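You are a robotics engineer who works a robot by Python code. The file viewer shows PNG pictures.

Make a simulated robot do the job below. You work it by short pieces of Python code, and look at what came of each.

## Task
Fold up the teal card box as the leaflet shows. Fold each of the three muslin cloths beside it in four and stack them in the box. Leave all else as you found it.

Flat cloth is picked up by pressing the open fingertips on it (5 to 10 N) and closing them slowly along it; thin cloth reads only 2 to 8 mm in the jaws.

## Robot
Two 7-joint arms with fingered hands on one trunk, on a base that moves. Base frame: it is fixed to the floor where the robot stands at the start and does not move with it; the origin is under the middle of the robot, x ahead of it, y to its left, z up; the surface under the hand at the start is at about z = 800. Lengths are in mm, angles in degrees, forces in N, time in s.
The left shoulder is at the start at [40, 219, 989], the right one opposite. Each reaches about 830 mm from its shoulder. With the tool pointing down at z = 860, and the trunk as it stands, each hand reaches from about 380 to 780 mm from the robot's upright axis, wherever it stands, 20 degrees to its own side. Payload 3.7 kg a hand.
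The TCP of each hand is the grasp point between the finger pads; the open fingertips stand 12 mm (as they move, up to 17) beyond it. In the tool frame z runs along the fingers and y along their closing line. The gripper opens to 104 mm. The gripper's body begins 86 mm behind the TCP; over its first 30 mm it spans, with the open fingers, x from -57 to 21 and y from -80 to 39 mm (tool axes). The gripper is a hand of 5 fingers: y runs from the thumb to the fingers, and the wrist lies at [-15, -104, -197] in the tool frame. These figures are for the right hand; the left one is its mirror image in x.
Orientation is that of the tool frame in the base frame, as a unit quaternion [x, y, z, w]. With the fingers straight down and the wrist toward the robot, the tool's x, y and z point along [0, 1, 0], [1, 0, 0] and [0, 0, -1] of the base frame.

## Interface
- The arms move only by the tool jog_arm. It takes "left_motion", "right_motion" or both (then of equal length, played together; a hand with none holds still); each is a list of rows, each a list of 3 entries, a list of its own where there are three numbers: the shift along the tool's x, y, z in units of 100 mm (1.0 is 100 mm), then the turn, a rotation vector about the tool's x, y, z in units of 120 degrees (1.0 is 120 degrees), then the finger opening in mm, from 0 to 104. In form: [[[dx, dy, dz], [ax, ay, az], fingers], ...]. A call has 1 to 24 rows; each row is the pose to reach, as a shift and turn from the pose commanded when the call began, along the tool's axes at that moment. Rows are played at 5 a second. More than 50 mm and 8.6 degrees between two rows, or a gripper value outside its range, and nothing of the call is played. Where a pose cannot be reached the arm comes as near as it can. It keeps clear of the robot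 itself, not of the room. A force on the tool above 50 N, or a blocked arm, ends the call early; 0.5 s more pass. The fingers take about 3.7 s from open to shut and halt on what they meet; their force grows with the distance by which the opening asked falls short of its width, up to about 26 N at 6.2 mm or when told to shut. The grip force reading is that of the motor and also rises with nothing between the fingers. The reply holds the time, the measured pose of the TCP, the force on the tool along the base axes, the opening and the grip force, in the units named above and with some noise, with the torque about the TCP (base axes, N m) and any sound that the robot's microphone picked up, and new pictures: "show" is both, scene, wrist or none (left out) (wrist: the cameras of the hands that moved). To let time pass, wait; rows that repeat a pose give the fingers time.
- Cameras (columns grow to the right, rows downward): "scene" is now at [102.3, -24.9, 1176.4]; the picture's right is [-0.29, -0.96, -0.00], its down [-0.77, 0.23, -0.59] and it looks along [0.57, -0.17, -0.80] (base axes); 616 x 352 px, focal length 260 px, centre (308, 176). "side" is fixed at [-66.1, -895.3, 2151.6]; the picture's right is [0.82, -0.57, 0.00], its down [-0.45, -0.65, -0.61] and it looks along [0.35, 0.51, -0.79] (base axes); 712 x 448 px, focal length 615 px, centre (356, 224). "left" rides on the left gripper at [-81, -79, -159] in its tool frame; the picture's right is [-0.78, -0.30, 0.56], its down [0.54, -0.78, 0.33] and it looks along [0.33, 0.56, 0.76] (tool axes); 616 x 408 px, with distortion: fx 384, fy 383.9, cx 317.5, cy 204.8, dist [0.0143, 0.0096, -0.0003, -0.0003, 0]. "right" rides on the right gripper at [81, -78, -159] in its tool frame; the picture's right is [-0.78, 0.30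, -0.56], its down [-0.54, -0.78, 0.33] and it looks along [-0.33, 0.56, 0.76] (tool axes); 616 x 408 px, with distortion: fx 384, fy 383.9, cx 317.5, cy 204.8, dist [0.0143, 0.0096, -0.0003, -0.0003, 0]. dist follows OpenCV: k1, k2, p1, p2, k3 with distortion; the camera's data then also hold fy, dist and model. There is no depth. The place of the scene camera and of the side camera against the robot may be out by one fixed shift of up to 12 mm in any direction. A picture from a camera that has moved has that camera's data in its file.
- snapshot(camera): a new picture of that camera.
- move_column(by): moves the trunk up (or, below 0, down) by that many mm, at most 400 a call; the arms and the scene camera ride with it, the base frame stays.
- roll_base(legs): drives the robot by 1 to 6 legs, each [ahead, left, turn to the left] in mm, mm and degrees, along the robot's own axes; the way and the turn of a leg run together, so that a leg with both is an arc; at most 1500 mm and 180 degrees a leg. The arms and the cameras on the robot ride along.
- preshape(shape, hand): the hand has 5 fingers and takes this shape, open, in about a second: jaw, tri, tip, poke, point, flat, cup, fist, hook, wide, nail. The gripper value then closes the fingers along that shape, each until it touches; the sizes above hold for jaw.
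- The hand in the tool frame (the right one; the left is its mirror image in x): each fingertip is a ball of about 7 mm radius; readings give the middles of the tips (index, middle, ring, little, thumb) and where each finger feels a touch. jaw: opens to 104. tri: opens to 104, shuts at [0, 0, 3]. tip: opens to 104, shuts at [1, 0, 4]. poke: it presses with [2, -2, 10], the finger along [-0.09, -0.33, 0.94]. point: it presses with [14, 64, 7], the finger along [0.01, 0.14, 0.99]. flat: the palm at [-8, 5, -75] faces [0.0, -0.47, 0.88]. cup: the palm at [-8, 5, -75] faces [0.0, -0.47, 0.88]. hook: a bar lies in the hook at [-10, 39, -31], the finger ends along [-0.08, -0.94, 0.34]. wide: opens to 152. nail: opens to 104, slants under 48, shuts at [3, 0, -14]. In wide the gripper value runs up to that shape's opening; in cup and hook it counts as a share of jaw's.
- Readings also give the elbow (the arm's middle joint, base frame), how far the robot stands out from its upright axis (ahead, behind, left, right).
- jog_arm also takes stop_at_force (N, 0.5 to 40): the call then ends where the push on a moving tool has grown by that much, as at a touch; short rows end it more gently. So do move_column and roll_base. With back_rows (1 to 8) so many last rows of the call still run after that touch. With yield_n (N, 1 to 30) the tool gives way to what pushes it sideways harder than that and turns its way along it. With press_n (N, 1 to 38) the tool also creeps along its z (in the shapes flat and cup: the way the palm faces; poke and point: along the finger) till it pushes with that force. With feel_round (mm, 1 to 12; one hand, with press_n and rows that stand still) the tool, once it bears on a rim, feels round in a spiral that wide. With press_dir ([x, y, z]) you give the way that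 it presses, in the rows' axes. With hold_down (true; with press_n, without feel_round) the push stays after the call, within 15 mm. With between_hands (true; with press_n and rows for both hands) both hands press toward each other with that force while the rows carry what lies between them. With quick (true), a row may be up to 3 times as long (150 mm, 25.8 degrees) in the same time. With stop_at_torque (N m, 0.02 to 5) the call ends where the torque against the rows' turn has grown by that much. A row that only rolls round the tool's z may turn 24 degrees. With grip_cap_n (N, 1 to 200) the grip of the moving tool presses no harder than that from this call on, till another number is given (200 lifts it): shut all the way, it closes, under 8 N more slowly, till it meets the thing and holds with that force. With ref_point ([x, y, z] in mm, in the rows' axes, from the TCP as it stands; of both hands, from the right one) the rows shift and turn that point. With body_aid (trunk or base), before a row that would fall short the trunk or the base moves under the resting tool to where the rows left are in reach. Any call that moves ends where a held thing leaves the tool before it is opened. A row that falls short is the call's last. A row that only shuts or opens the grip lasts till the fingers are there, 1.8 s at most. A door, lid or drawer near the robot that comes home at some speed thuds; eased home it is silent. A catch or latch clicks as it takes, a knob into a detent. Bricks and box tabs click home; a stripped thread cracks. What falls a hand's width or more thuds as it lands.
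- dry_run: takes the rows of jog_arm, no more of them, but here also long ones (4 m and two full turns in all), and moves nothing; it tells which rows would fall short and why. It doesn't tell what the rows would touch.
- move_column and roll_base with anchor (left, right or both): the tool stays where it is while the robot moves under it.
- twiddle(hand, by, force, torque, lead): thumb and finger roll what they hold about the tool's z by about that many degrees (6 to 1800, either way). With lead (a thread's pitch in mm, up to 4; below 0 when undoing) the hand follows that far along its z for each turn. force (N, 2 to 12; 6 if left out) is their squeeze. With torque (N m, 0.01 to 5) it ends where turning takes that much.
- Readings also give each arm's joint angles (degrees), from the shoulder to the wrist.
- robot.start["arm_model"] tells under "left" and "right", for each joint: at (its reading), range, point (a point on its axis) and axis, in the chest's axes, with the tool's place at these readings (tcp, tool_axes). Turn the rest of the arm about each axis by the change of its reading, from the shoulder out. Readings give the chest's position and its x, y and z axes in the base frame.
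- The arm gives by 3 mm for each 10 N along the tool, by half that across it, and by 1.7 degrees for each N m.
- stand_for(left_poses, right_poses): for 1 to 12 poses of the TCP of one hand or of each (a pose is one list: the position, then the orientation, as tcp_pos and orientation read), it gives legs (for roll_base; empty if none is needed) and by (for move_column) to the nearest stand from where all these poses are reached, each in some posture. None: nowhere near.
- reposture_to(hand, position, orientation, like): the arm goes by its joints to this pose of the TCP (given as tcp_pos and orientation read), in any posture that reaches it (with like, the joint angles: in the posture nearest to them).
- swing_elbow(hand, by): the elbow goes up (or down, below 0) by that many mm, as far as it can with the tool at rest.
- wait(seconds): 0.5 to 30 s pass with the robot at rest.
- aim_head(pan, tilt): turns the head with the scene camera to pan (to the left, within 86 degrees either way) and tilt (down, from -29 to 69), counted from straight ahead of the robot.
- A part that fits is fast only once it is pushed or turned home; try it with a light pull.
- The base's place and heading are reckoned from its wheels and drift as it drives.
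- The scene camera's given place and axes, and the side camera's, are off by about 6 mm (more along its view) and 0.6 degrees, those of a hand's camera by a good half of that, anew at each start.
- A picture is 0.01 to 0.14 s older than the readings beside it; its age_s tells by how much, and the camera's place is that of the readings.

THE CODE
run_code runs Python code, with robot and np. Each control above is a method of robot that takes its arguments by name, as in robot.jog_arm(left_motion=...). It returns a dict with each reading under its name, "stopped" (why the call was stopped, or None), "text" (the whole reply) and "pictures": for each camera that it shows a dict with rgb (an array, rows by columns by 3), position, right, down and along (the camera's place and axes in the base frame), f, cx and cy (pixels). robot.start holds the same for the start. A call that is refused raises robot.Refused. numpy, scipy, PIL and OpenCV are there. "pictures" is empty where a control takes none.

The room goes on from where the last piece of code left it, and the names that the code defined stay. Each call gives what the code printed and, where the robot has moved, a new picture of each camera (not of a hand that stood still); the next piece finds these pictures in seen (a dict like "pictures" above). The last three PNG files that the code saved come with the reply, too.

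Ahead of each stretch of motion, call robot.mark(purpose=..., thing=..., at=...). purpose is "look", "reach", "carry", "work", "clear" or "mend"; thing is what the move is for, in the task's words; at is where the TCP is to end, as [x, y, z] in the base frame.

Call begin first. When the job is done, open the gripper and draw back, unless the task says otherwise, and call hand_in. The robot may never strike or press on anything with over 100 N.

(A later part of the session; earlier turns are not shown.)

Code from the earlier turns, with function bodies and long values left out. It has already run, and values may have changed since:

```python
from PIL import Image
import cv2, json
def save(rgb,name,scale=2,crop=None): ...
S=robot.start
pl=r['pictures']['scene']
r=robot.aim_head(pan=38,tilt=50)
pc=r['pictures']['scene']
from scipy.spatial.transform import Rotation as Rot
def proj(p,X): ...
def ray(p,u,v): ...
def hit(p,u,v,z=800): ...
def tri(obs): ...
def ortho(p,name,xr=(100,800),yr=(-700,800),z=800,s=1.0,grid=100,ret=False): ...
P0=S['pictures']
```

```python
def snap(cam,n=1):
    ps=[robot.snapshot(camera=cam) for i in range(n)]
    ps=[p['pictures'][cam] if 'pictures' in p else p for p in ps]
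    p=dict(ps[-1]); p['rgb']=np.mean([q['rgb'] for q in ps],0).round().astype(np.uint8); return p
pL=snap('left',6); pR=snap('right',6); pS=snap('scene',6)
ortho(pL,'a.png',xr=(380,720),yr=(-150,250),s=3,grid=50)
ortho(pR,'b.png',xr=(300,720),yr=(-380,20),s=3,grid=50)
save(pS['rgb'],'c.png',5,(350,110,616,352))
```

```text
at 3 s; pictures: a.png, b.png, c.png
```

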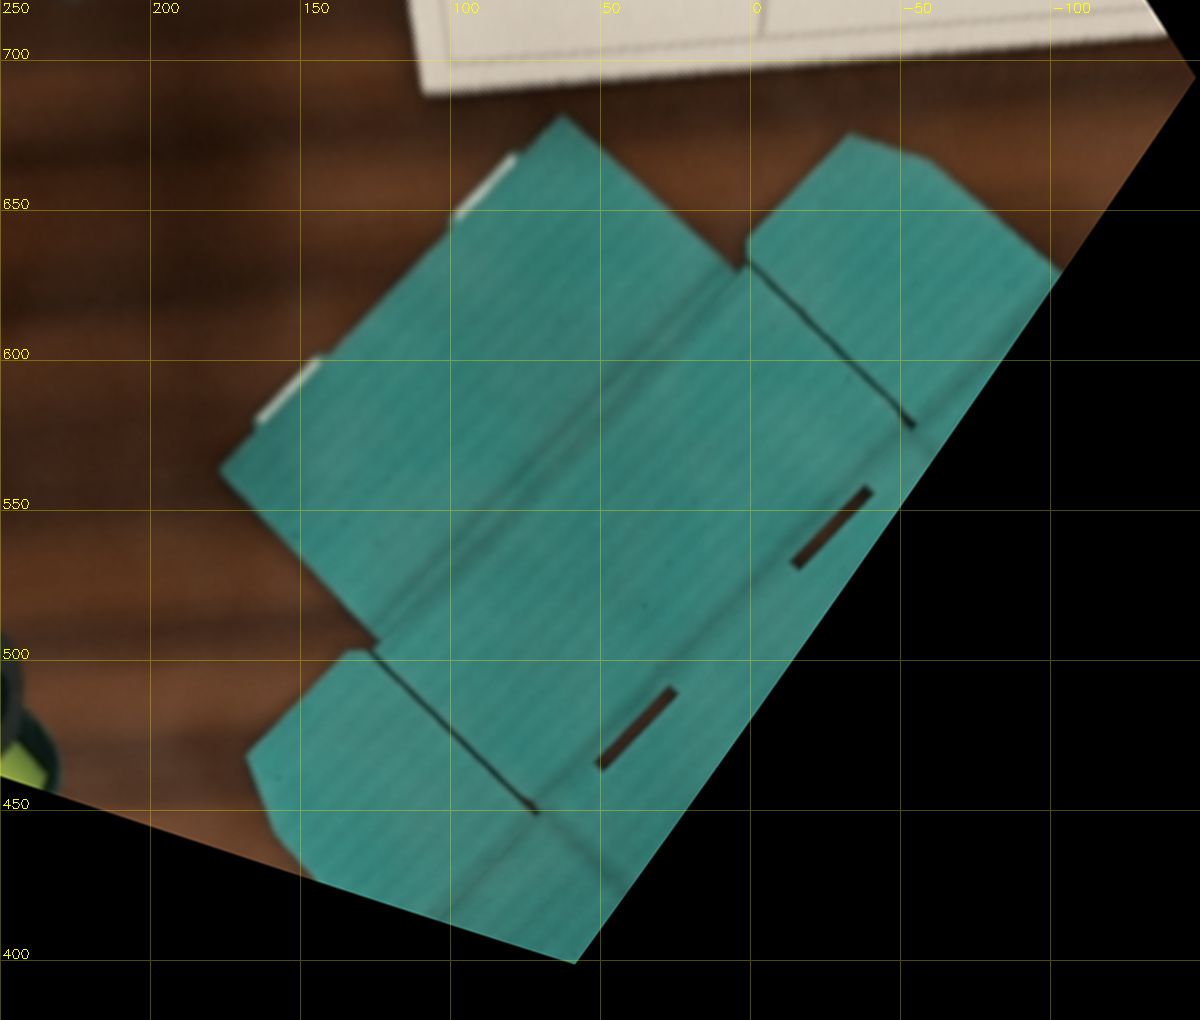

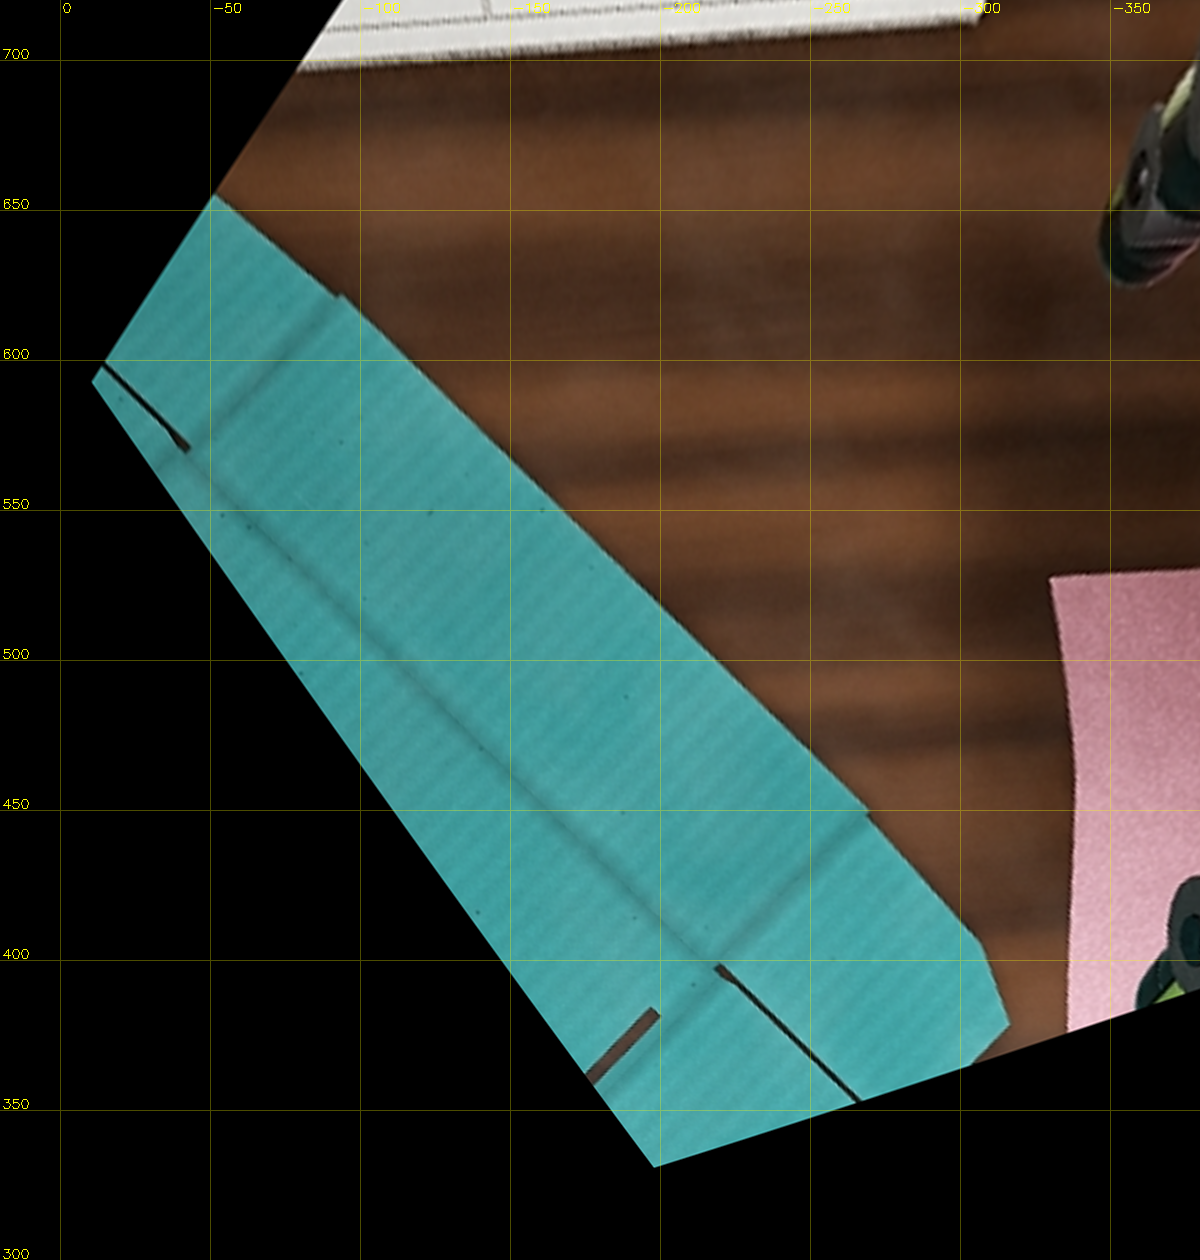

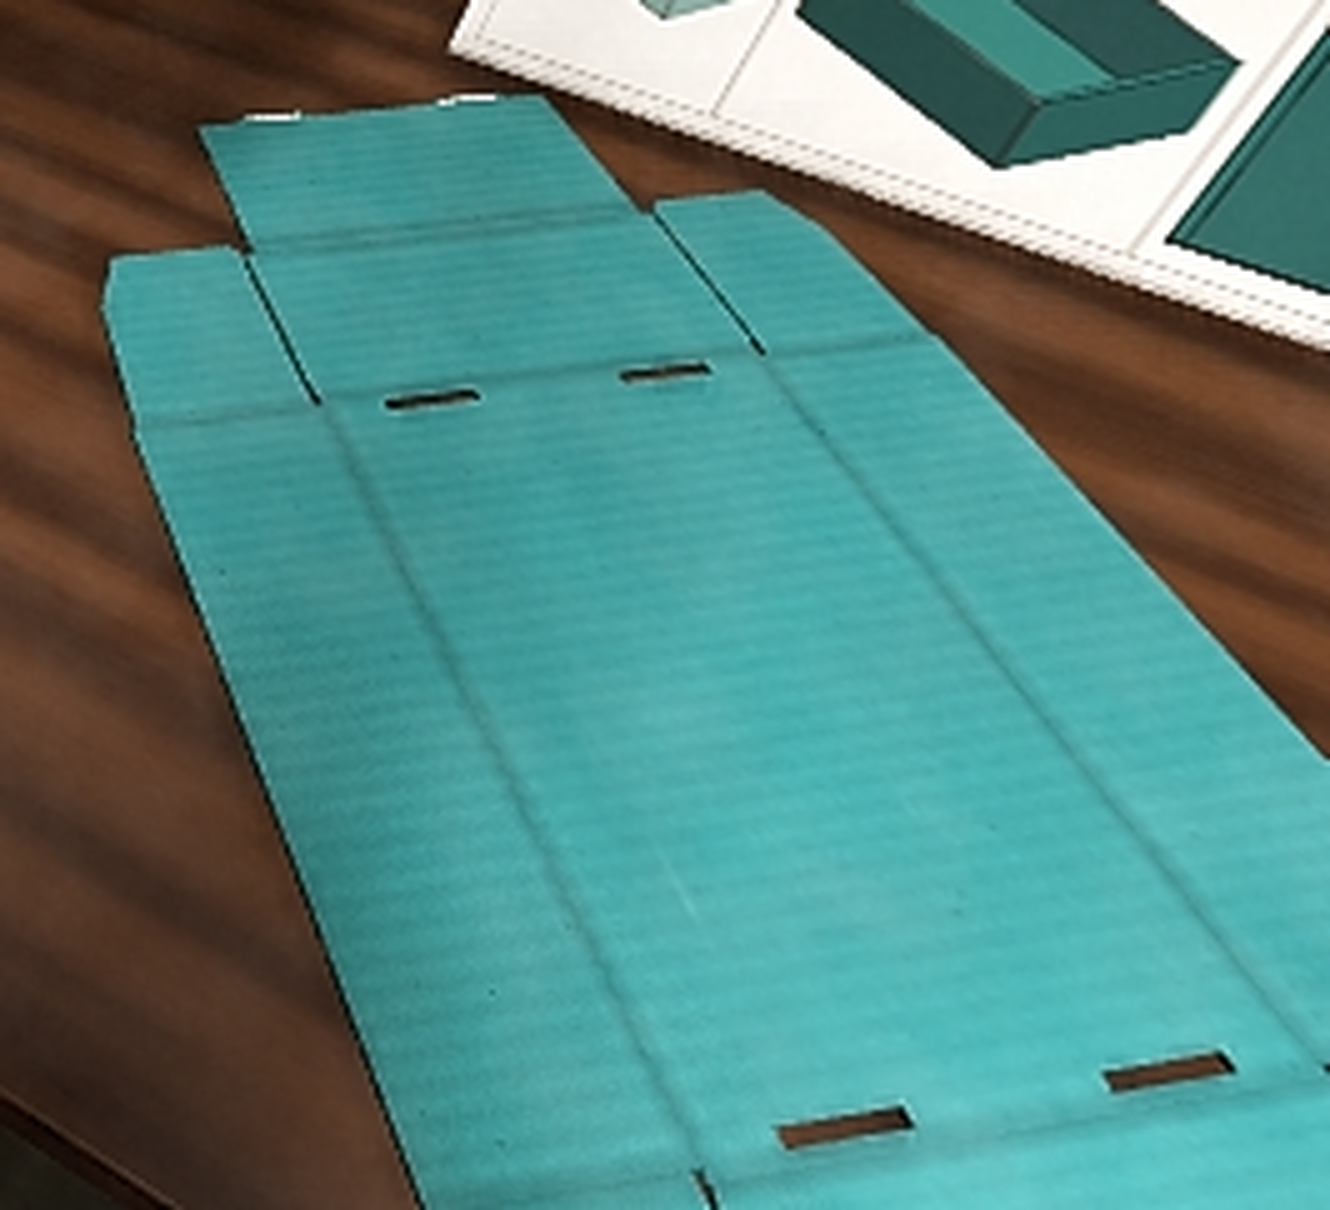

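```python
from scipy.optimize import least_squares
# ---------- observations
def o2p(p,x,y,z=800): return proj(p,np.array([x,y,z],float))
obsL={'A':(449.3,71),'B':(577.7,-54.7),'s1':(477,38),'s2':(544,-27.3),'f1':(563.7,177.3),'f2':(682.3,62.3),'e1':(467.7,168),'e2':(675.7,-33),'l1':(687.7,108.7)}
obsR={'B':(570,-42.7),'C':(397.7,-219.3),'e3':(378.7,-316.7),'p1':(527.7,-329.7),'l2':(712.3,-305.7)}
obsS={'A':(437,78),'B':(564,-44),'C':(396,-216),'D':(270,-94.5),'s1':(465,46),'s2':(530.5,-17.5),'s3':(369.5,-183.5),'s4':(303.5,-120),'f1':(550,182),'f2':(664.5,70.5),'f3':(286,-320.5),'f4':(170.5,-208),'e1':(456,173),'e2':(659.5,-24),'e3':(378.5,-311),'e4':(177,-114),'p1':(523,-323),'l1':(667.5,114)}
obsD={'f1':(557,174),'f2':(671,60),'e1':(462,166),'e2':(666,-33),'l1':(680,107),'l2':(711,-311),'p1':(529,-336),'s4':(309,-129)}
OB=[('left',pL,obsL),('right',pR,obsR),('scene',P0['scene'],obsS),('side',P0['side'],obsD)]
def adj(p,e):
    q=dict(p); Rc=np.stack([p['right'],p['down'],p['along']],1)
    q['position']=p['position']+Rc@e[:3]; R2=Rc@Rot.from_rotvec(np.radians(e[3:6])).as_matrix()
    q['right'],q['down'],q['along']=R2.T; return q
def blank_pts(g):
    L,W,sl,sw,fl,fw,el,ew=g
    return {'A':(L,W),'B':(L,-W),'C':(-L,-W),'D':(-L,W),'s1':(sl,sw),'s2':(sl,-sw),'s3':(-sl,-sw),'s4':(-sl,sw),'f1':(fl,fw),'f2':(fl,-fw),'f3':(-fl,-fw),'f4':(-fl,fw),'e1':(el,ew),'e2':(el,-ew),'e3':(-el,-ew),'e4':(-el,ew)}
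def res(x):
    cx,cy,a,z=x[:4]; g=x[4:12]; ex={'l1':x[12:14],'l2':x[14:16],'p1':x[16:18]}; E=x[18:].reshape(4,6); r=[]
    c,s=np.cos(np.radians(a)),np.sin(np.radians(a)); bp=blank_pts(g)
    for (nm,p,ob),e in zip(OB,E):
        q=adj(p,e)
        for k,xy in ob.items():
            X=np.array([cx+c*bp[k][0]-s*bp[k][1],cy+s*bp[k][0]+c*bp[k][1],z]) if k in bp else np.array([*ex[k],z-2])
            r+=list((proj(q,X)-o2p(p,*xy))/0.7)
        r+=list(e/(np.array([3,3,3,.3,.3,.3]) if nm in('left','right') else np.array([6,6,7,.4,.4,.4])))
    r.append((z-803)/6); return np.array(r)
x0=np.r_[417,-69,45.7,803,120,88,115,46,267,81,190,140,680,108,711,-308,527,-330,np.zeros(24)]
f=least_squares(res,x0); print(f.x[:18].round(1)); print(f.x[18:].reshape(4,6).round(2).tolist(), np.sqrt(np.mean(f.fun**2)))
cov=np.linalg.inv(f.jac.T@f.jac); print(np.sqrt(np.diag(cov))[:12])
CE=dict(zip(['left','right','scene','side'],f.x[18:].reshape(4,6)))
# ---------- arm model
AM=S['arm_model']
def fk(hand,q,full=False):
    m=AM[hand]; R=np.eye(3); t=np.zeros(3); pts=[];axs=[]
    for i in range(7):
        a=np.array(m['axis'][i]);a=a/np.linalg.norm(a); p=np.array(m['point'][i])
        pts.append(R@p+t); axs.append(R@a)
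        Ri=Rot.from_rotvec(a*np.radians(q[i]-m['at'][i])).as_matrix()
        t=R@(p-Ri@p)+t; R=R@Ri
    P=R@np.array(m['tcp'])+t; T=R@np.array(m['tool_axes']).T
    return (P,T,np.array(pts),np.array(axs)) if full else (P,T)
print(fk('left',AM['left']['at']))
print(robot.start['text'][-300:])
print([m for m in dir(robot) if not m.startswith('_')])
```

```text
[ 421.4  -73.6   45.6  805.6  120.7   88.   116.6   45.8  273.6   80.7  201.9  141.6  677.8  111.1  710.3 -306.8  528.4 -330.6]
[[-0.3, 4.43, -0.35, -0.28, 0.08, 0.26], [1.31, -0.72, 3.45, -0.01, 0.13, -0.01], [3.24, -7.37, -4.4, -0.02, 0.04, 0.17], [-0.95, -1.57, -0.55, 0.13, -0.09, 0.02]] 0.3957384629593851
[2.3 2.3 0.2 2.9 0.8 0.6 0.8 0.5 1.7 0.6 1.2 0.9]
(array([495.3, 137. ,  32.2]), array([[ 0.,  1.,  0.],
       [ 1., -0., -0.],
       [-0.,  0., -1.]]))
_elbow: [181.8, -502.1, 1022.9]
trunk travel left (down, up): [-226.0, 246.0]
robot x, y, heading: [-4.1, -0.0, 0.2]
stands out: [570.0, 430.0, 470.0, 580.0]
chest position: [1.3, -0.9, 988.3]
chest axes: [[1.0, 0.0, -0.0012], [0.0, 1.0, 0.0007], [0.0012, -0.0007, 1.0]]
head pan, tilt: [-16.6, 53.4]
['Refused', 'start']
at 3 s; pictures: none, as the robot has not moved
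```

```python
def cal(p,nm): return adj(p,CE[nm])
def ortho2(p,c,ang,z,ur,vr,s=3,grid=20,name=None):
    # picture right = -u, picture up = -v (u: long axis toward robot's left, v: toward robot)
    us=ur[1]-(np.arange(int((ur[1]-ur[0])*s))+.5)/s; vs=vr[0]+(np.arange(int((vr[1]-vr[0])*s))+.5)/s
    U,V=np.meshgrid(us,vs); ca,sa=np.cos(np.radians(ang)),np.sin(np.radians(ang))
    uv=proj(p,np.stack([c[0]+ca*U-sa*V,c[1]+sa*U+ca*V,np.full_like(U,z)],-1)).astype(np.float32)-0.5
    im=cv2.remap(np.asarray(p['rgb']).astype(np.uint8),uv[...,0],uv[...,1],cv2.INTER_CUBIC)
    if grid:
        ov=im.copy()
        for a in range(int(np.ceil(ur[0]/grid)*grid),int(ur[1])+1,grid):
            k=int((ur[1]-a)*s); cv2.line(ov,(k,0),(k,im.shape[0]),(255,255,0),1)
            for t in(im,ov): cv2.putText(t,str(a),(k+2,12),0,0.4,(255,255,0),1)
        for a in range(int(np.ceil(vr[0]/grid)*grid),int(vr[1])+1,grid):
            k=int((a-vr[0])*s); cv2.line(ov,(0,k),(im.shape[1],k),(255,255,0),1)
            for t in(im,ov): cv2.putText(t,str(a),(2,k-2),0,0.4,(255,255,0),1)
        im=cv2.addWeighted(im,0.8,ov,0.2,0)
    if name: Image.fromarray(im).save(name)
    return im
ortho2(cal(P0['scene'],'scene'),(421.4,-73.6),45.6,805.6,(-290,290),(-175,175),2.6,name='a.png')
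ortho2(cal(pL,'left'),(421.4,-73.6),45.6,805.6,(90,290),(-170,170),4,name='b.png')
def ori(yaw=0,pitch=0,roll=0):
    # yaw: heading of thumb->fingers; pitch>0 raises the finger side (tool z tilts ahead); roll about heading
    R0=np.array([[0,1,0],[1,0,0],[0,0,-1.]])
    return Rot.from_euler('ZYX',[yaw,-pitch,roll],degrees=True).as_matrix()@R0
def ik(hand,P,T,q0,w=0.02):
    lo,hi=np.array(AM[hand]['range']).T; q=np.array(q0,float)
    for it in range(80):
        p,t,pts,axs=fk(hand,q,True)
        e=np.r_[P-p,200*Rot.from_matrix(T@t.T).as_rotvec()]
        if np.linalg.norm(e)<0.2: break
        J=np.vstack([np.cross(axs,p-pts).T,200*axs.T])
        mid=(lo+hi)/2; Wt=np.diag(np.clip(np.minimum(q-lo,hi-q)/25,0.02,1))
        dq=Wt@J.T@np.linalg.solve(J@Wt@J.T+25*np.eye(6),e*min(1,60/np.linalg.norm(e)))
        q=np.clip(q+np.degrees(dq),lo+1,hi-1)
    return q,np.linalg.norm(e),pts
for dz in (0,100,180):
  for dist in (500,580):
    print('trunk',dz,'dist',dist)
    q=np.array(AM['right']['at'])
    for nm,(x,y,z,yaw) in {'near':(-150,-60,815,0),'far':(150,-60,815,0),'near45':(-150,-60,815,30),'end':(0,-270,815,90),'pinch':(0,-120,830,90),'hold':(0,-60,815,60)}.items():
        q,e,pts=ik('right',np.array([dist+x,y,z-988.3-dz]),ori(yaw),AM['right']['at'])
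        print('  ',nm,q.round(0),round(e,1),'elbow',(pts[3]+[0,0,988+dz]).round(0))
```

```text
trunk 0 dist 500
   near [  88.   29.  -83.  139. -122.  106.  -77.] 0.1 elbow [ 325. -356.  984.]
   far [  86.   16.  -78.   68. -127.   75. -127.] 0.1 elbow [ 348. -288.  970.]
   near45 [  82.   41.  -76.  140. -121.   86. -114.] 0.0 elbow [ 288. -413.  959.]
   end [  64.   38.  -31.   71.  -90.  105. -171.] 258.2 elbow [ 277. -405.  891.]
   pinch [  67.   29.  -43.   82.  -90.   95. -171.] 188.6 elbow [ 308. -358.  894.]
   hold [  90.   39.  -85.   99.  -90.   57. -171.] 29.8 elbow [ 299. -401.  989.]
trunk 0 dist 580
   near [  86.   31.  -81.  124. -126.   98.  -93.] 0.0 elbow [ 320. -366.  971.]
   far [  89.   -2.  -75.   25. -122.   63. -150.] 0.2 elbow [ 355. -187.  989.]
   near45 [  81.   40.  -75.  124. -120.   79. -127.] 0.0 elbow [ 292. -408.  954.]
   end [  84.   24.  -47.   24.  -90.   99. -171.] 344.6 elbow [ 335. -333.  973.]
   pinch [  80.   17.  -49.   46.  -90.   93. -171.] 257.2 elbow [ 344. -297.  949.]
   hold [  84.   28.  -74.   76.  -90.   65. -171.] 85.1 elbow [ 327. -350.  962.]
trunk 100 dist 500
   near [  72.   30.  -92.  137. -145.  102.  -79.] 0.1 elbow [ 309. -361. 1000.]
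   far [  76.   16.  -81.   67. -134.   67. -124.] 0.1 elbow [ 342. -286. 1019.]
   near45 [  67.   43.  -86.  138. -143.   79. -114.] 0.0 elbow [ 267. -418.  994.]
   end [  56.   39.  -38.   67.  -90.   93. -171.] 291.2 elbow [ 260. -408.  961.]
   pinch [  61.   32.  -52.   80.  -90.   82. -171.] 215.1 elbow [ 289. -371.  965.]
   hold [  94.   36. -110.   98.  -90.   35. -171.] 26.3 elbow [ 306. -390. 1102.]
trunk 100 dist 580
   near [  72.   32.  -87.  122. -143.   92.  -91.] 0.1 elbow [ 307. -368. 1005.]
   far [  80.   -5.  -76.   18. -124.   52. -151.] 0.0 elbow [ 349. -170. 1041.]
   near45 [  69.   41.  -82.  122. -136.   70. -126.] 0.1 elbow [ 277. -410. 1001.]
   end [  76.   23.  -46.   19.  -90.   90. -171.] 376.3 elbow [ 331. -327. 1029.]
   pinch [  72.   17.  -53.   43.  -90.   84. -171.] 284.4 elbow [ 336. -295. 1006.]
   hold [  78.   28.  -84.   74.  -90.   51. -171.] 95.7 elbow [ 322. -351. 1031.]
trunk 180 dist 500
   near [  60.   31.  -98.  130. -161.   96.  -81.] 0.2 elbow [ 282. -366. 1027.]
   far [  69.   13.  -83.   60. -139.   58. -122.] 0.1 elbow [ 333. -272. 1061.]
   near45 [  56.   42.  -91.  131. -157.   71. -115.] 0.2 elbow [ 245. -417. 1031.]
   end [  53.   36.  -43.   57.  -90.   85. -171.] 326.5 elbow [ 259. -394. 1022.]
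   pinch [  57.   31.  -58.   74.  -90.   73. -171.] 242.5 elbow [ 281. -366. 1025.]
   hold [  94.   29. -127.   92.  -90.   18. -171.] 18.6 elbow [ 324. -358. 1179.]
trunk 180 dist 580
   near [  63.   31.  -92.  116. -155.   85.  -91.] 0.1 elbow [ 290. -365. 1040.]
   far [  73.   -7.  -76.   15. -129.   42. -149.] 37.7 elbow [ 334. -128. 1094.]
   near45 [  60.   40.  -87.  116. -147.   62. -125.] 0.1 elbow [ 263. -405. 1043.]
   end [  69.   22.  -43.   15.  -90.   83. -171.] 405.8 elbow [ 324. -323. 1074.]
   pinch [  68.   13.  -53.   31.  -90.   77. -171.] 324.8 elbow [ 334. -271. 1063.]
   hold [  72.   26.  -89.   68.  -89.   42. -171.] 113.5 elbow [ 318. -337. 1076.]
at 3 s; pictures: a.png, b.png
```

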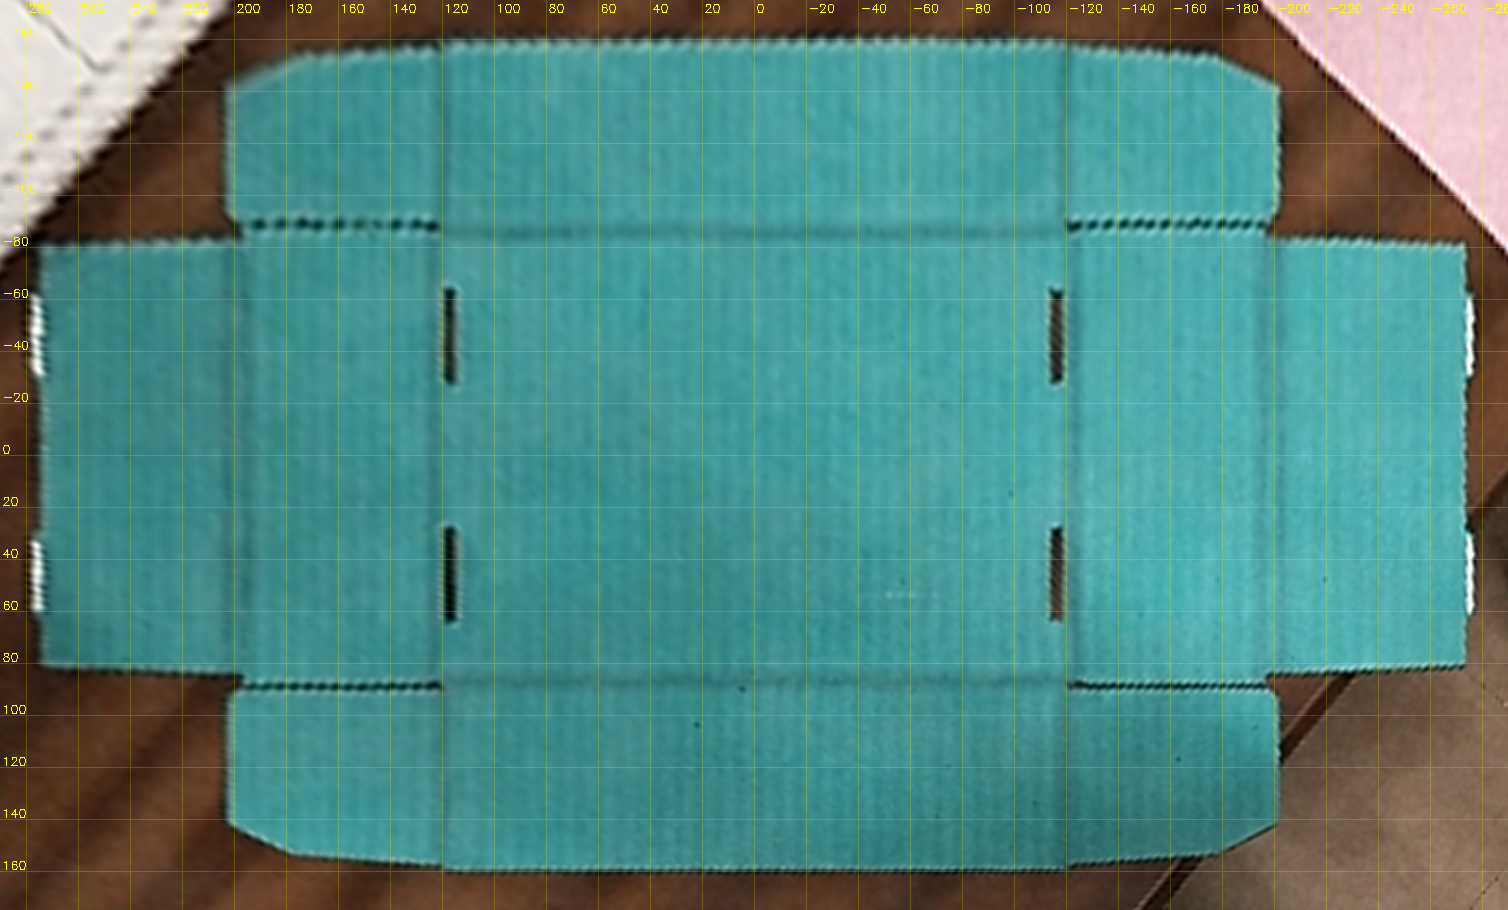

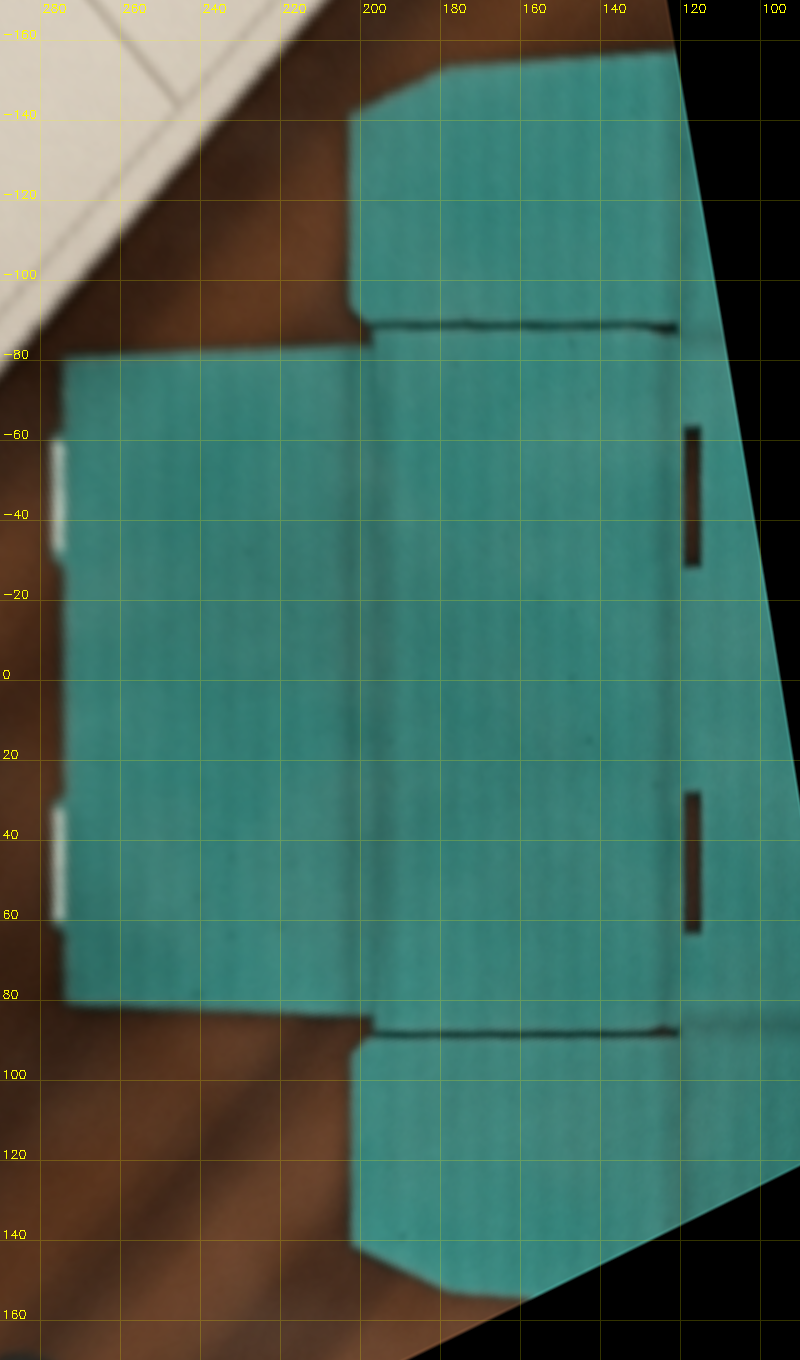

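```python
def ik2(hand,P,T,q0):
    lo,hi=np.array(AM[hand]['range'],float).T; lo=lo+4; hi=hi-4; lo[3]=15
    q0=np.clip(np.array(q0,float),lo+.1,hi-.1)
    def r(q):
        p,t=fk(hand,q); return np.r_[P-p,200*Rot.from_matrix(T@t.T).as_rotvec(),0.01*(q-q0)]
    def jac(q):
        p,t,pts,axs=fk(hand,q,True)
        return np.vstack([-np.radians(np.vstack([np.cross(axs,p-pts).T,200*axs.T])),0.01*np.eye(7)])
    f=least_squares(r,q0,jac,bounds=(lo,hi),max_nfev=40)
    return f.x,np.linalg.norm(f.fun[:6])
BC=np.array([421.4,-73.6]); BA=45.6; BZ=805.0
def W(u,v,h=0):
    c,s=np.cos(np.radians(BA)),np.sin(np.radians(BA)); return np.array([BC[0]+c*u-s*v,BC[1]+s*u+c*v,BZ+h])
def chk(stand,dz,items,verbose=True):
    x,y,hd=stand; Rz=Rot.from_euler('z',hd,degrees=True).as_matrix(); out=[]
    for hand,nm,(u,v,h),yaw,pitch in items:
        P=Rz.T@(W(u,v,h)-np.array([x+5,y,988.3+dz])); T=Rz.T@ori(BA+yaw,pitch)
        q,e=ik2(hand,P,T,AM[hand]['at']); out.append(e)
        if verbose: print(f'  {hand:5s} {nm:10s}',q.round(0),round(e,1))
    return np.array(out)
items=[('left','nearwall',(40,145,5),-90,5),('left','nearwall2',(40,30,50),-90,0),('right','farwall',(-30,-145,5),-90,-5),('right','farwall2',(-30,-30,50),-90,0),
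('left','farwallL',(40,-145,5),-90,-5),
('right','holdR',(-75,0,5),0,0),('left','holdL',(75,20,5),-70,0),
('right','endR',(-265,0,5),0,5),('right','endRtop',(-100,0,130),0,0),('right','pinchR',(-120,0,20),0,0),
('left','endL',(265,0,5),0,-5),('left','endLtop',(100,0,130),0,0),('left','pinchL',(120,0,20),0,0),('left','endLside',(235,70,5),-90,5),('right','endRside',(-235,-70,5),-90,-5)]
print([i[1] for i in items])
for dz in (0,80):
  for st in [(-100,-50,0),(-160,-50,0),(-220,-50,0),(-160,50,-10),(-160,-150,10),(-120,150,-20)]:
    print(dz,st,chk(st,dz,items,False).round(0))
```

```text
['nearwall', 'nearwall2', 'farwall', 'farwall2', 'farwallL', 'holdR', 'holdL', 'endR', 'endRtop', 'pinchR', 'endL', 'endLtop', 'pinchL', 'endLside', 'endRside']
0 (-100, -50, 0) [ 0.  0.  0.  0.  0.  0.  0. 10.  0.  0.  0.  0.  0.  0.  0.]
0 (-160, -50, 0) [ 0.  0.  0.  0. 38.  0.  0.  5.  0.  0. 35.  0.  0.  0.  0.]
0 (-220, -50, 0) [ 0.  0.  7.  0. 78. 11.  0. 13. 17.  8. 77. 24. 19. 20.  0.]
0 (-160, 50, -10) [ 0.  0.  0.  0. 42. 27.  0. 48. 37. 30. 24.  0.  0.  0.  0.]
0 (-160, -150, 10) [ 0.  0.  0.  0. 44.  0.  0.  4.  0.  0. 56.  0.  0. 18.  0.]
0 (-120, 150, -20) [ 0.  0.  0.  0. 32. 56.  0. 88. 72. 62.  0.  0.  0.  0.  0.]
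80 (-100, -50, 0) [0. 0. 0. 0. 1. 0. 0. 0. 0. 0. 0. 0. 0. 0. 0.]
80 (-160, -50, 0) [ 0.  0.  0.  0. 40.  0.  0.  0.  0.  0. 37.  0.  0.  0.  0.]
80 (-220, -50, 0) [ 0.  0.  8.  0. 82.  7.  0.  3. 11.  4. 80. 15. 20. 24.  0.]
80 (-160, 50, -10) [ 0.  0.  0.  0. 45. 21.  0. 36. 31. 22. 25.  0.  0.  0.  0.]
80 (-160, -150, 10) [ 0.  0.  0.  0. 46.  0.  0.  0.  0.  0. 59.  0.  0. 21.  0.]
80 (-120, 150, -20) [ 0.  0.  0.  0. 34. 46.  0. 74. 64. 49.  0.  0.  0.  0.  0.]
at 3 s; pictures: none, as the robot has not moved
```

```python
print('white table leg',hit(P0['side'],91,268,0), hit(P0['side'],25,133,750))
from scipy.spatial.transform import Slerp
ST={}; CMD={}; LOG=[]
def upd(r):
    global last
    last=r
    for h in('left','right'):
        ST[h]=dict(P=np.array(r[h+'_tcp_pos'],float),T=Rot.from_quat(r[h+'_orientation']).as_matrix(),F=np.array(r[h+'_force'],float),M=np.array(r[h+'_torque'],float),g=r[h+'_grip_width'],gf=r[h+'_gripper_force'],tips=np.array(r[h+'_fingertips'],float),q=np.array(r[h+'_joint angles'],float))
    LOG.append(r['text']); return r
def sync(h,g=None):
    s=ST[h]; CMD[h]=(s['P'].copy(),s['T'].copy(),CMD[h][2] if g is None else g)
STD=('t:','left_tcp','left_ori','left_force','left_torque','left_grip','left_shape','left_fingertips','left_joint','left_elbow','right_tcp','right_ori','right_force','right_torque','right_grip','right_shape','right_fingertips','right_joint','right_elbow','trunk travel','robot x','stands out','chest','head pan')
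def ypr(T):
    a=Rot.from_matrix(T@np.array([[0,1,0],[1,0,0],[0,0,-1.]]).T).as_euler('ZYX',degrees=True); return np.array([a[0],-a[1],a[2]])
def toB(P):
    c,s=np.cos(np.radians(BA)),np.sin(np.radians(BA)); d=np.asarray(P,float)-[BC[0],BC[1],BZ]; return np.array([c*d[0]+s*d[1],-s*d[0]+c*d[1],d[2]])
def vB(F):
    c,s=np.cos(np.radians(BA)),np.sin(np.radians(BA)); return np.array([c*F[0]+s*F[1],-s*F[0]+c*F[1],F[2]])
def tipW(h,i): return ST[h]['P']+ST[h]['T']@ST[h]['tips'][i]
def rep(hands=('left','right'),box=True):
    print('t',last['t'],'stopped:',last['stopped'],'|',' / '.join(l for l in last['text'].split('\n') if not l.startswith(STD)))
    for h in hands:
        s=ST[h]; print(f" {h[0].upper()} P{s['P']} ypr{ypr(s['T'])} F{s['F']} g{s['g']} gf{s['gf']}"+(f" | box: idx{toB(tipW(h,0))} th{toB(tipW(h,4))} F{vB(s['F'])}" if box else ''))
robot.mark(purpose="reach", thing="teal card box", at=[400,85,1099])
upd(robot.move_column(by=80))
upd(robot.roll_base(legs=[[-96,-50,0]]))
upd(robot.preshape(shape='poke',hand='right'))
upd(robot.preshape(shape='nail',hand='left'))
r=upd(robot.aim_head(pan=0,tilt=50))
print(r['text'])
```

```text
white table leg [-167.8  919.2    0. ] [-125.6  922.4  750. ]
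t: 10.1
left_tcp_pos: [400.2, 86.1, 1098.7]
left_orientation: [0.708, 0.707, -0.001, 0.002]
left_force: [0.2, -0.1, -0.4]
left_torque: [0.0, -0.01, 0.0]
left_grip_width: 101.5
left_gripper_force: 0.0
left_shape: nail
left_fingertips: [[0.2, 55.5, 2.3], [9.0, -3.5, -47.1], [25.2, -7.7, -56.4], [36.8, -9.2, -61.7], [0.3, -59.5, 2.1]]
left_joint angles: [111.1, 36.9, -73.7, 99.7, 78.5, -98.1, 60.3]
left_elbow: [188.1, 345.1, 1168.0]
right_tcp_pos: [334.1, -335.7, 1064.8]
right_orientation: [0.706, 0.708, 0.002, -0.004]
right_force: [-0.2, -0.1, 0.0]
right_torque: [0.0, -0.02, 0.0]
right_grip_width: 0.0
right_gripper_force: 0.1
right_shape: poke
right_fingertips: [[2.2, 0.5, 3.3], [-9.4, -4.6, -47.1], [-25.3, -6.1, -55.1], [-37.4, -8.6, -62.0], [5.9, -2.7, -41.2]]
right_joint angles: [100.0, 65.9, -60.6, 116.4, -97.3, 98.4, -132.7]
right_elbow: [84.1, -550.8, 1102.8]
trunk travel left (down, up): [-305.0, 166.0]
robot x, y, heading: [-95.4, -46.7, 0.2]
stands out: [560.0, 400.0, 470.0, 580.0]
chest position: [-95.7, -49.8, 1067.0]
chest axes: [[1.0, -0.0006, -0.0015], [0.0006, 1.0, 0.0007], [0.0015, -0.0007, 1.0]]
head pan, tilt: [0.0, 50.0]
at 10 s; pictures: scene, right, left, side
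```

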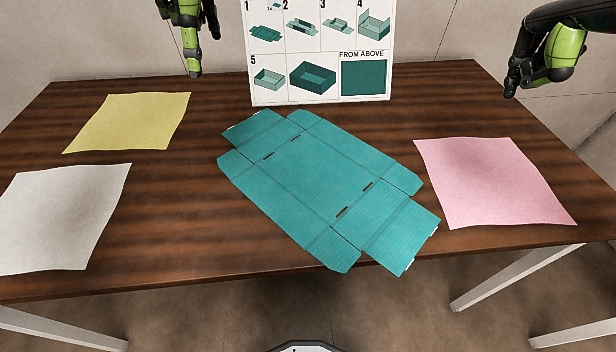

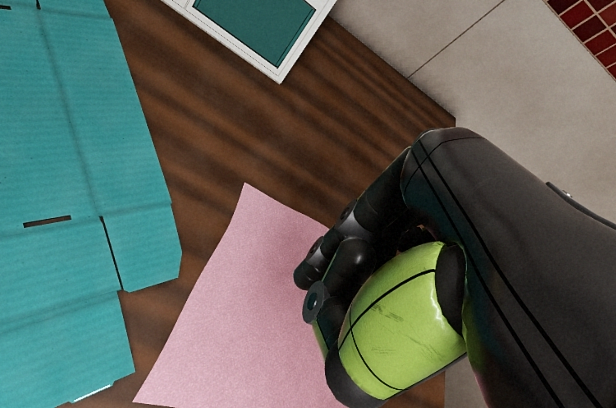

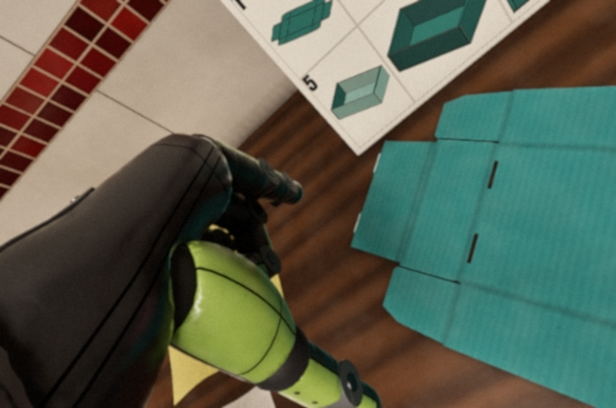

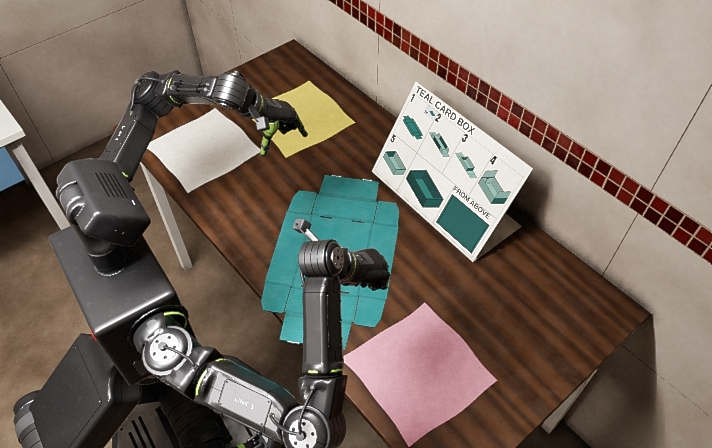

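```python
sync('left',104); sync('right',104)
def dense(start,wps,blend=25):
    # polyline through poses, corners rounded; returns dense arrays
    pts=[start]+list(wps); Ps=np.array([p[0] for p in pts],float); Rs=Rot.from_matrix([p[1] for p in pts]); gs=np.array([p[2] for p in pts],float)
    return Ps,Rs,gs
def seglen(Ps,Rs,gs,step,astep,gstep):
    d=np.linalg.norm(np.diff(Ps,axis=0),axis=1)/step; a=np.degrees((Rs[1:]*Rs[:-1].inv()).magnitude())/astep; g=np.abs(np.diff(gs))/gstep
    return np.maximum(np.maximum(np.maximum(d,a),g),1e-4)
def sample(start,wps,n,step,astep,gstep,ease,smooth):
    Ps,Rs,gs=dense(start,wps); L=np.r_[0,np.cumsum(seglen(Ps,Rs,gs,step,astep,gstep))]
    if n is None: return L[-1]
    t=np.arange(1,n+1)/n
    if ease and n>3:
        v=np.ones(n); v[0]=0.6; v[-1]=0.5; t=np.cumsum(v)/v.sum()
    s=np.clip(t*L[-1],0,L[-1]); itp=lambda s:np.stack([np.interp(s,L,Ps[:,k]) for k in range(3)],1)
    P=itp(s)
    if smooth:
        w=np.minimum(np.minimum(s,L[-1]-s),smooth); P=np.mean([itp(s+w*k) for k in np.linspace(-1,1,9)],0)
    R=Slerp(L,Rs)(s).as_matrix(); g=np.interp(s,L,gs)
    return list(zip(P,R,g))
def plan(left=None,right=None,step=38,astep=7,gstep=5.6,ease=True,smooth=1.0,hold=0,n=None):
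    W_={h:w for h,w in(('left',left),('right',right)) if w}
    if n is None:
        n=max(sample(CMD[h],w,None,step,astep,gstep,ease,smooth) for h,w in W_.items()); n=int(np.ceil(n+(0.9 if ease and n>2.2 else 0)-1e-6)); n=max(n,1)
    out={h:sample(CMD[h],w,n,step,astep,gstep,ease,smooth) for h,w in W_.items()}
    for h in out: out[h]+= [out[h][-1]]*hold
    return out
def torows(h,poses):
    P0_,T0,_=CMD[h]
    return [[[float(x) for x in T0.T@(P-P0_)/100],[float(x) for x in np.degrees(Rot.from_matrix(T0.T@T).as_rotvec())/120],float(np.clip(g,0,152))] for P,T,g in poses]
def dry(pl):
    n=len(next(iter(pl.values()))); idx=sorted(set(np.linspace(0,n-1,min(n,24)).round().astype(int)))
    r=robot.dry_run(**{h+'_motion':torows(h,[p[i] for i in idx]) for h,p in pl.items()}); print('dry:',r['text'] if isinstance(r,dict) else r); return r
def play(pl,**kw):
    n=len(next(iter(pl.values()))); k=int(np.ceil(n/24)); cuts=np.linspace(0,n,k+1).round().astype(int)
    for a,b in zip(cuts[:-1],cuts[1:]):
        r=upd(robot.jog_arm(**{h+'_motion':torows(h,p[a:b]) for h,p in pl.items()},**kw))
        for h,p in pl.items():
            CMD[h]=p[b-1]
            if r['stopped'] or 'press_n' in kw or 'yield_n' in kw: sync(h)
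            else:
                e=np.linalg.norm(ST[h]['P']-CMD[h][0])
                if e>4: print(f'!! {h} off by {e:.1f}',ST[h]['P']-CMD[h][0])
        if r['stopped']: break
    return r
def go(left=None,right=None,step=38,astep=7,gstep=5.6,ease=True,smooth=1.0,hold=0,n=None,**kw):
    return play(plan(left,right,step,astep,gstep,ease,smooth,hold,n),**kw)
def PB(u,v,h,yaw,pitch=0,g=104,off=(0,0,0),roll=0):
    # pose that puts tool point `off` at box coords (u,v,h); yaw relative to the box's long axis
    T=ori(BA+yaw,pitch,roll); return (W(u,v,h)-T@np.array(off,float),T,g)
pS=snap('scene',4); pL=snap('left',4); pR=snap('right',4)
ims=[ortho2(cal(p,n),BC,BA,805.6,(-290,290),(-175,175),2.2) for p,n in((pS,'scene'),(pL,'left'),(pR,'right'))]
Image.fromarray(ims[0]).save('a.png');Image.fromarray(np.hstack([ims[1][:,:640],ims[2][:,640:]])).save('b.png')
POKE=(2,-2,10)
pl_=plan(left=[PB(60,185,40,-90,10,40,(0,-27,5))],right=[PB(-70,0,30,0,0,104,POKE)])
print(len(pl_['left'])); r=dry(pl_)
```

```text
13
dry: every row is in reach
left fingertips at the last pose, as now bent (base frame): [[388.0, 42.0, 863.0], [347.0, 95.0, 901.0], [354.0, 111.0, 910.0], [360.0, 121.0, 915.0], [307.0, 122.0, 843.0]]
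right fingertips at the last pose, as now bent (base frame): [[374.0, -121.0, 843.0], [378.0, -132.0, 893.0], [387.0, -146.0, 901.0], [394.0, -155.0, 908.0], [368.0, -121.0, 887.0]]
at 10 s; pictures: scene, side, a.png, b.png
```

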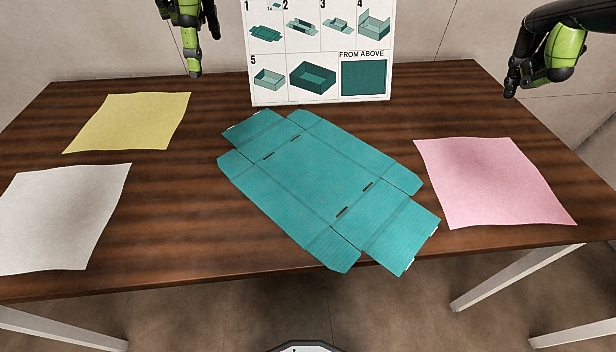

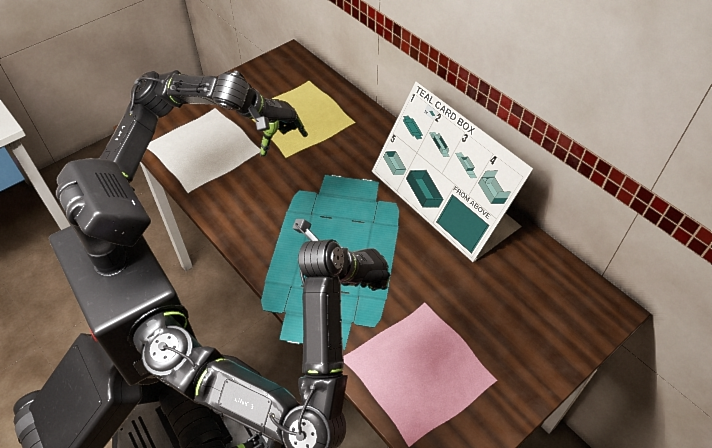

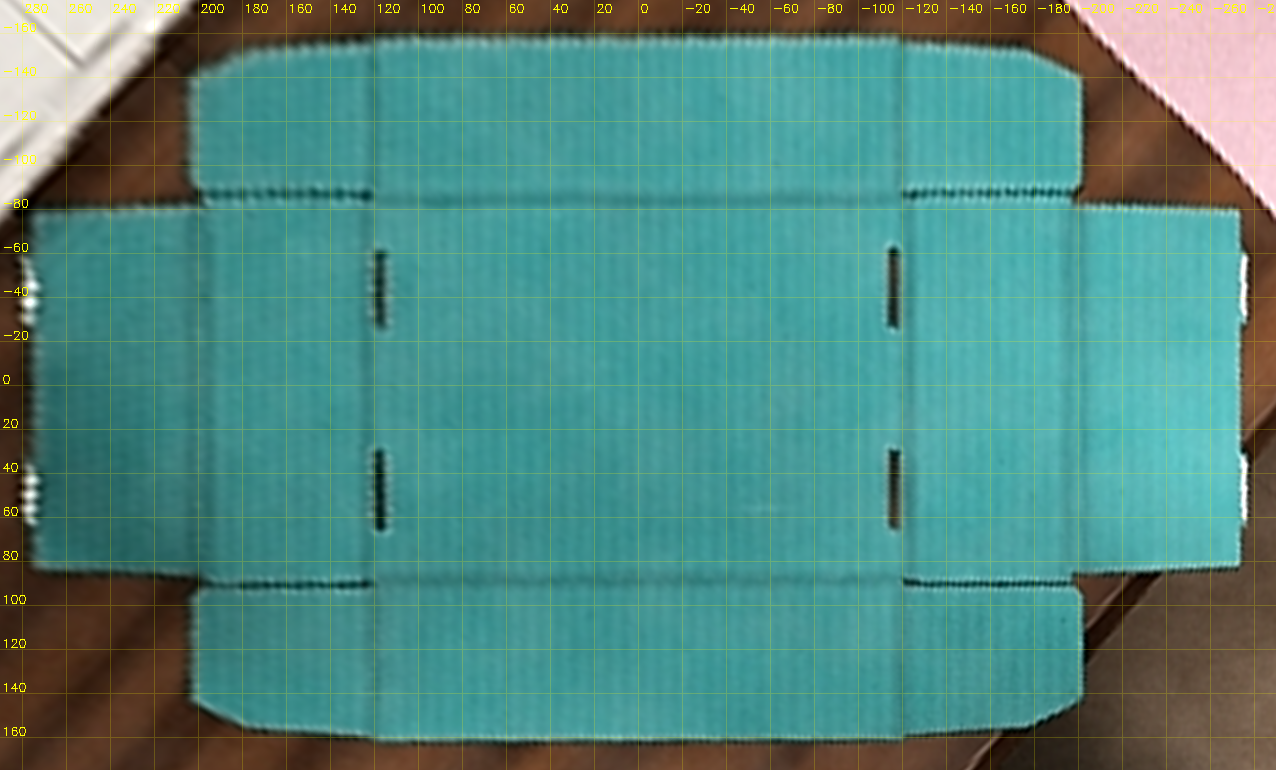

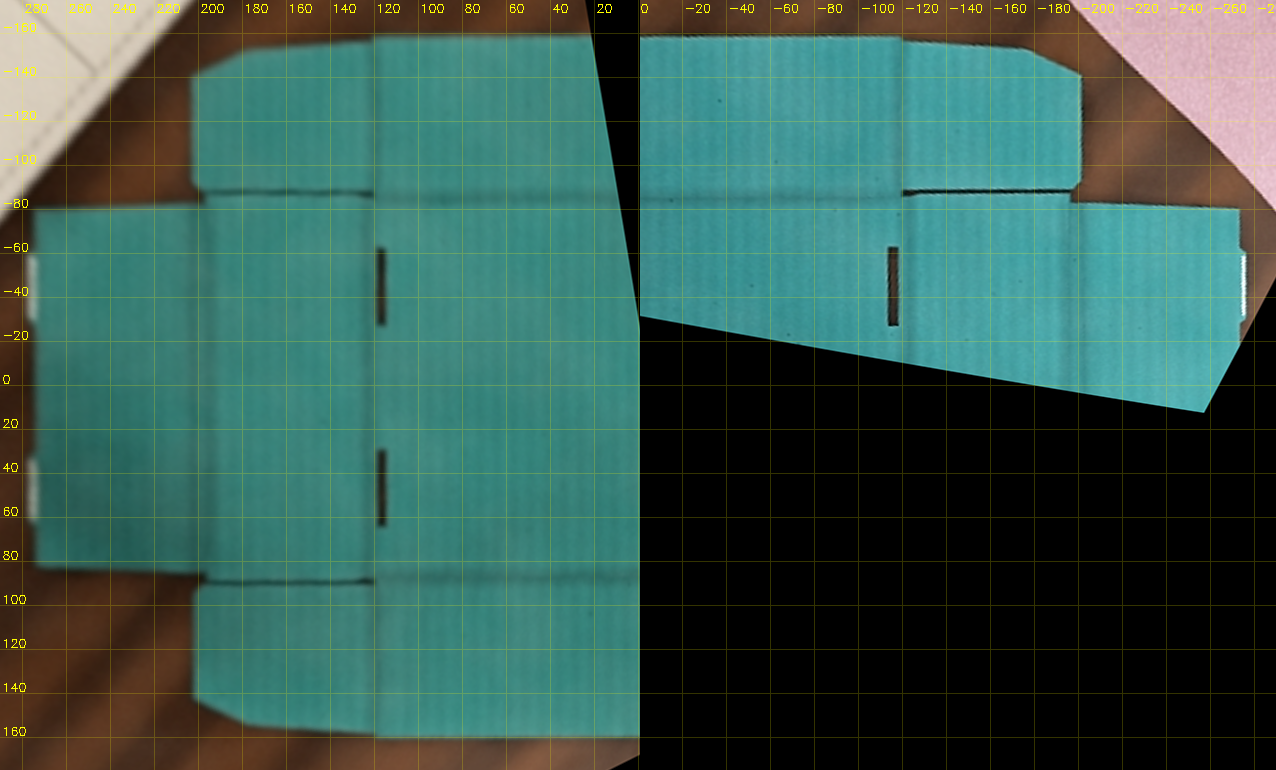

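```python
BC=np.array([421.0,-72.5])
robot.mark(purpose="reach", thing="teal card box", at=list(W(60,160,30).round()))
go(left=[PB(60,178,25,-90,10,36,(0,-25,5))],right=[PB(-70,15,14,0,0,104,POKE)])
rep(); print(ST['left']['tips'])
pL=snap('left',4); save(pL['rgb'],'a.png',4,(220,130,460,408))
pS=snap('scene',4); save(pS['rgb'],'b.png',6,(160,80,380,260))
```

```text
t 14.1 stopped: None | left joints allow a turn about the tool's z of: [200.0, -130.0] / right joints allow a turn about the tool's z of: [340.0, -10.0]
 L P[352.6  78.3 841. ] ypr[-44.3  10.   -0.1] F[0.1 0.1 0. ] g35.5 gf0.1 | box: idx[ 57.8 132.7  54. ] th[ 58.  182.9  46.5] F[ 0.1 -0.   0. ]
 R P[ 364.  -111.8  830. ] ypr[45.5  0.1  0. ] F[-0.1  0.   0.1] g0.0 gf0.0 | box: idx[-67.4  15.4  21.7] th[-70.7  19.1  66.2] F[-0.1  0.1  0.1]
[[ -2.2  24.5 -13.9]
 [  8.8  -4.1 -46.6]
 [ 25.1  -6.6 -54.8]
 [ 35.7  -7.7 -62.1]
 [ -1.9 -26.3 -15.3]]
at 14 s; pictures: scene, right, left, side, a.png, b.png
```

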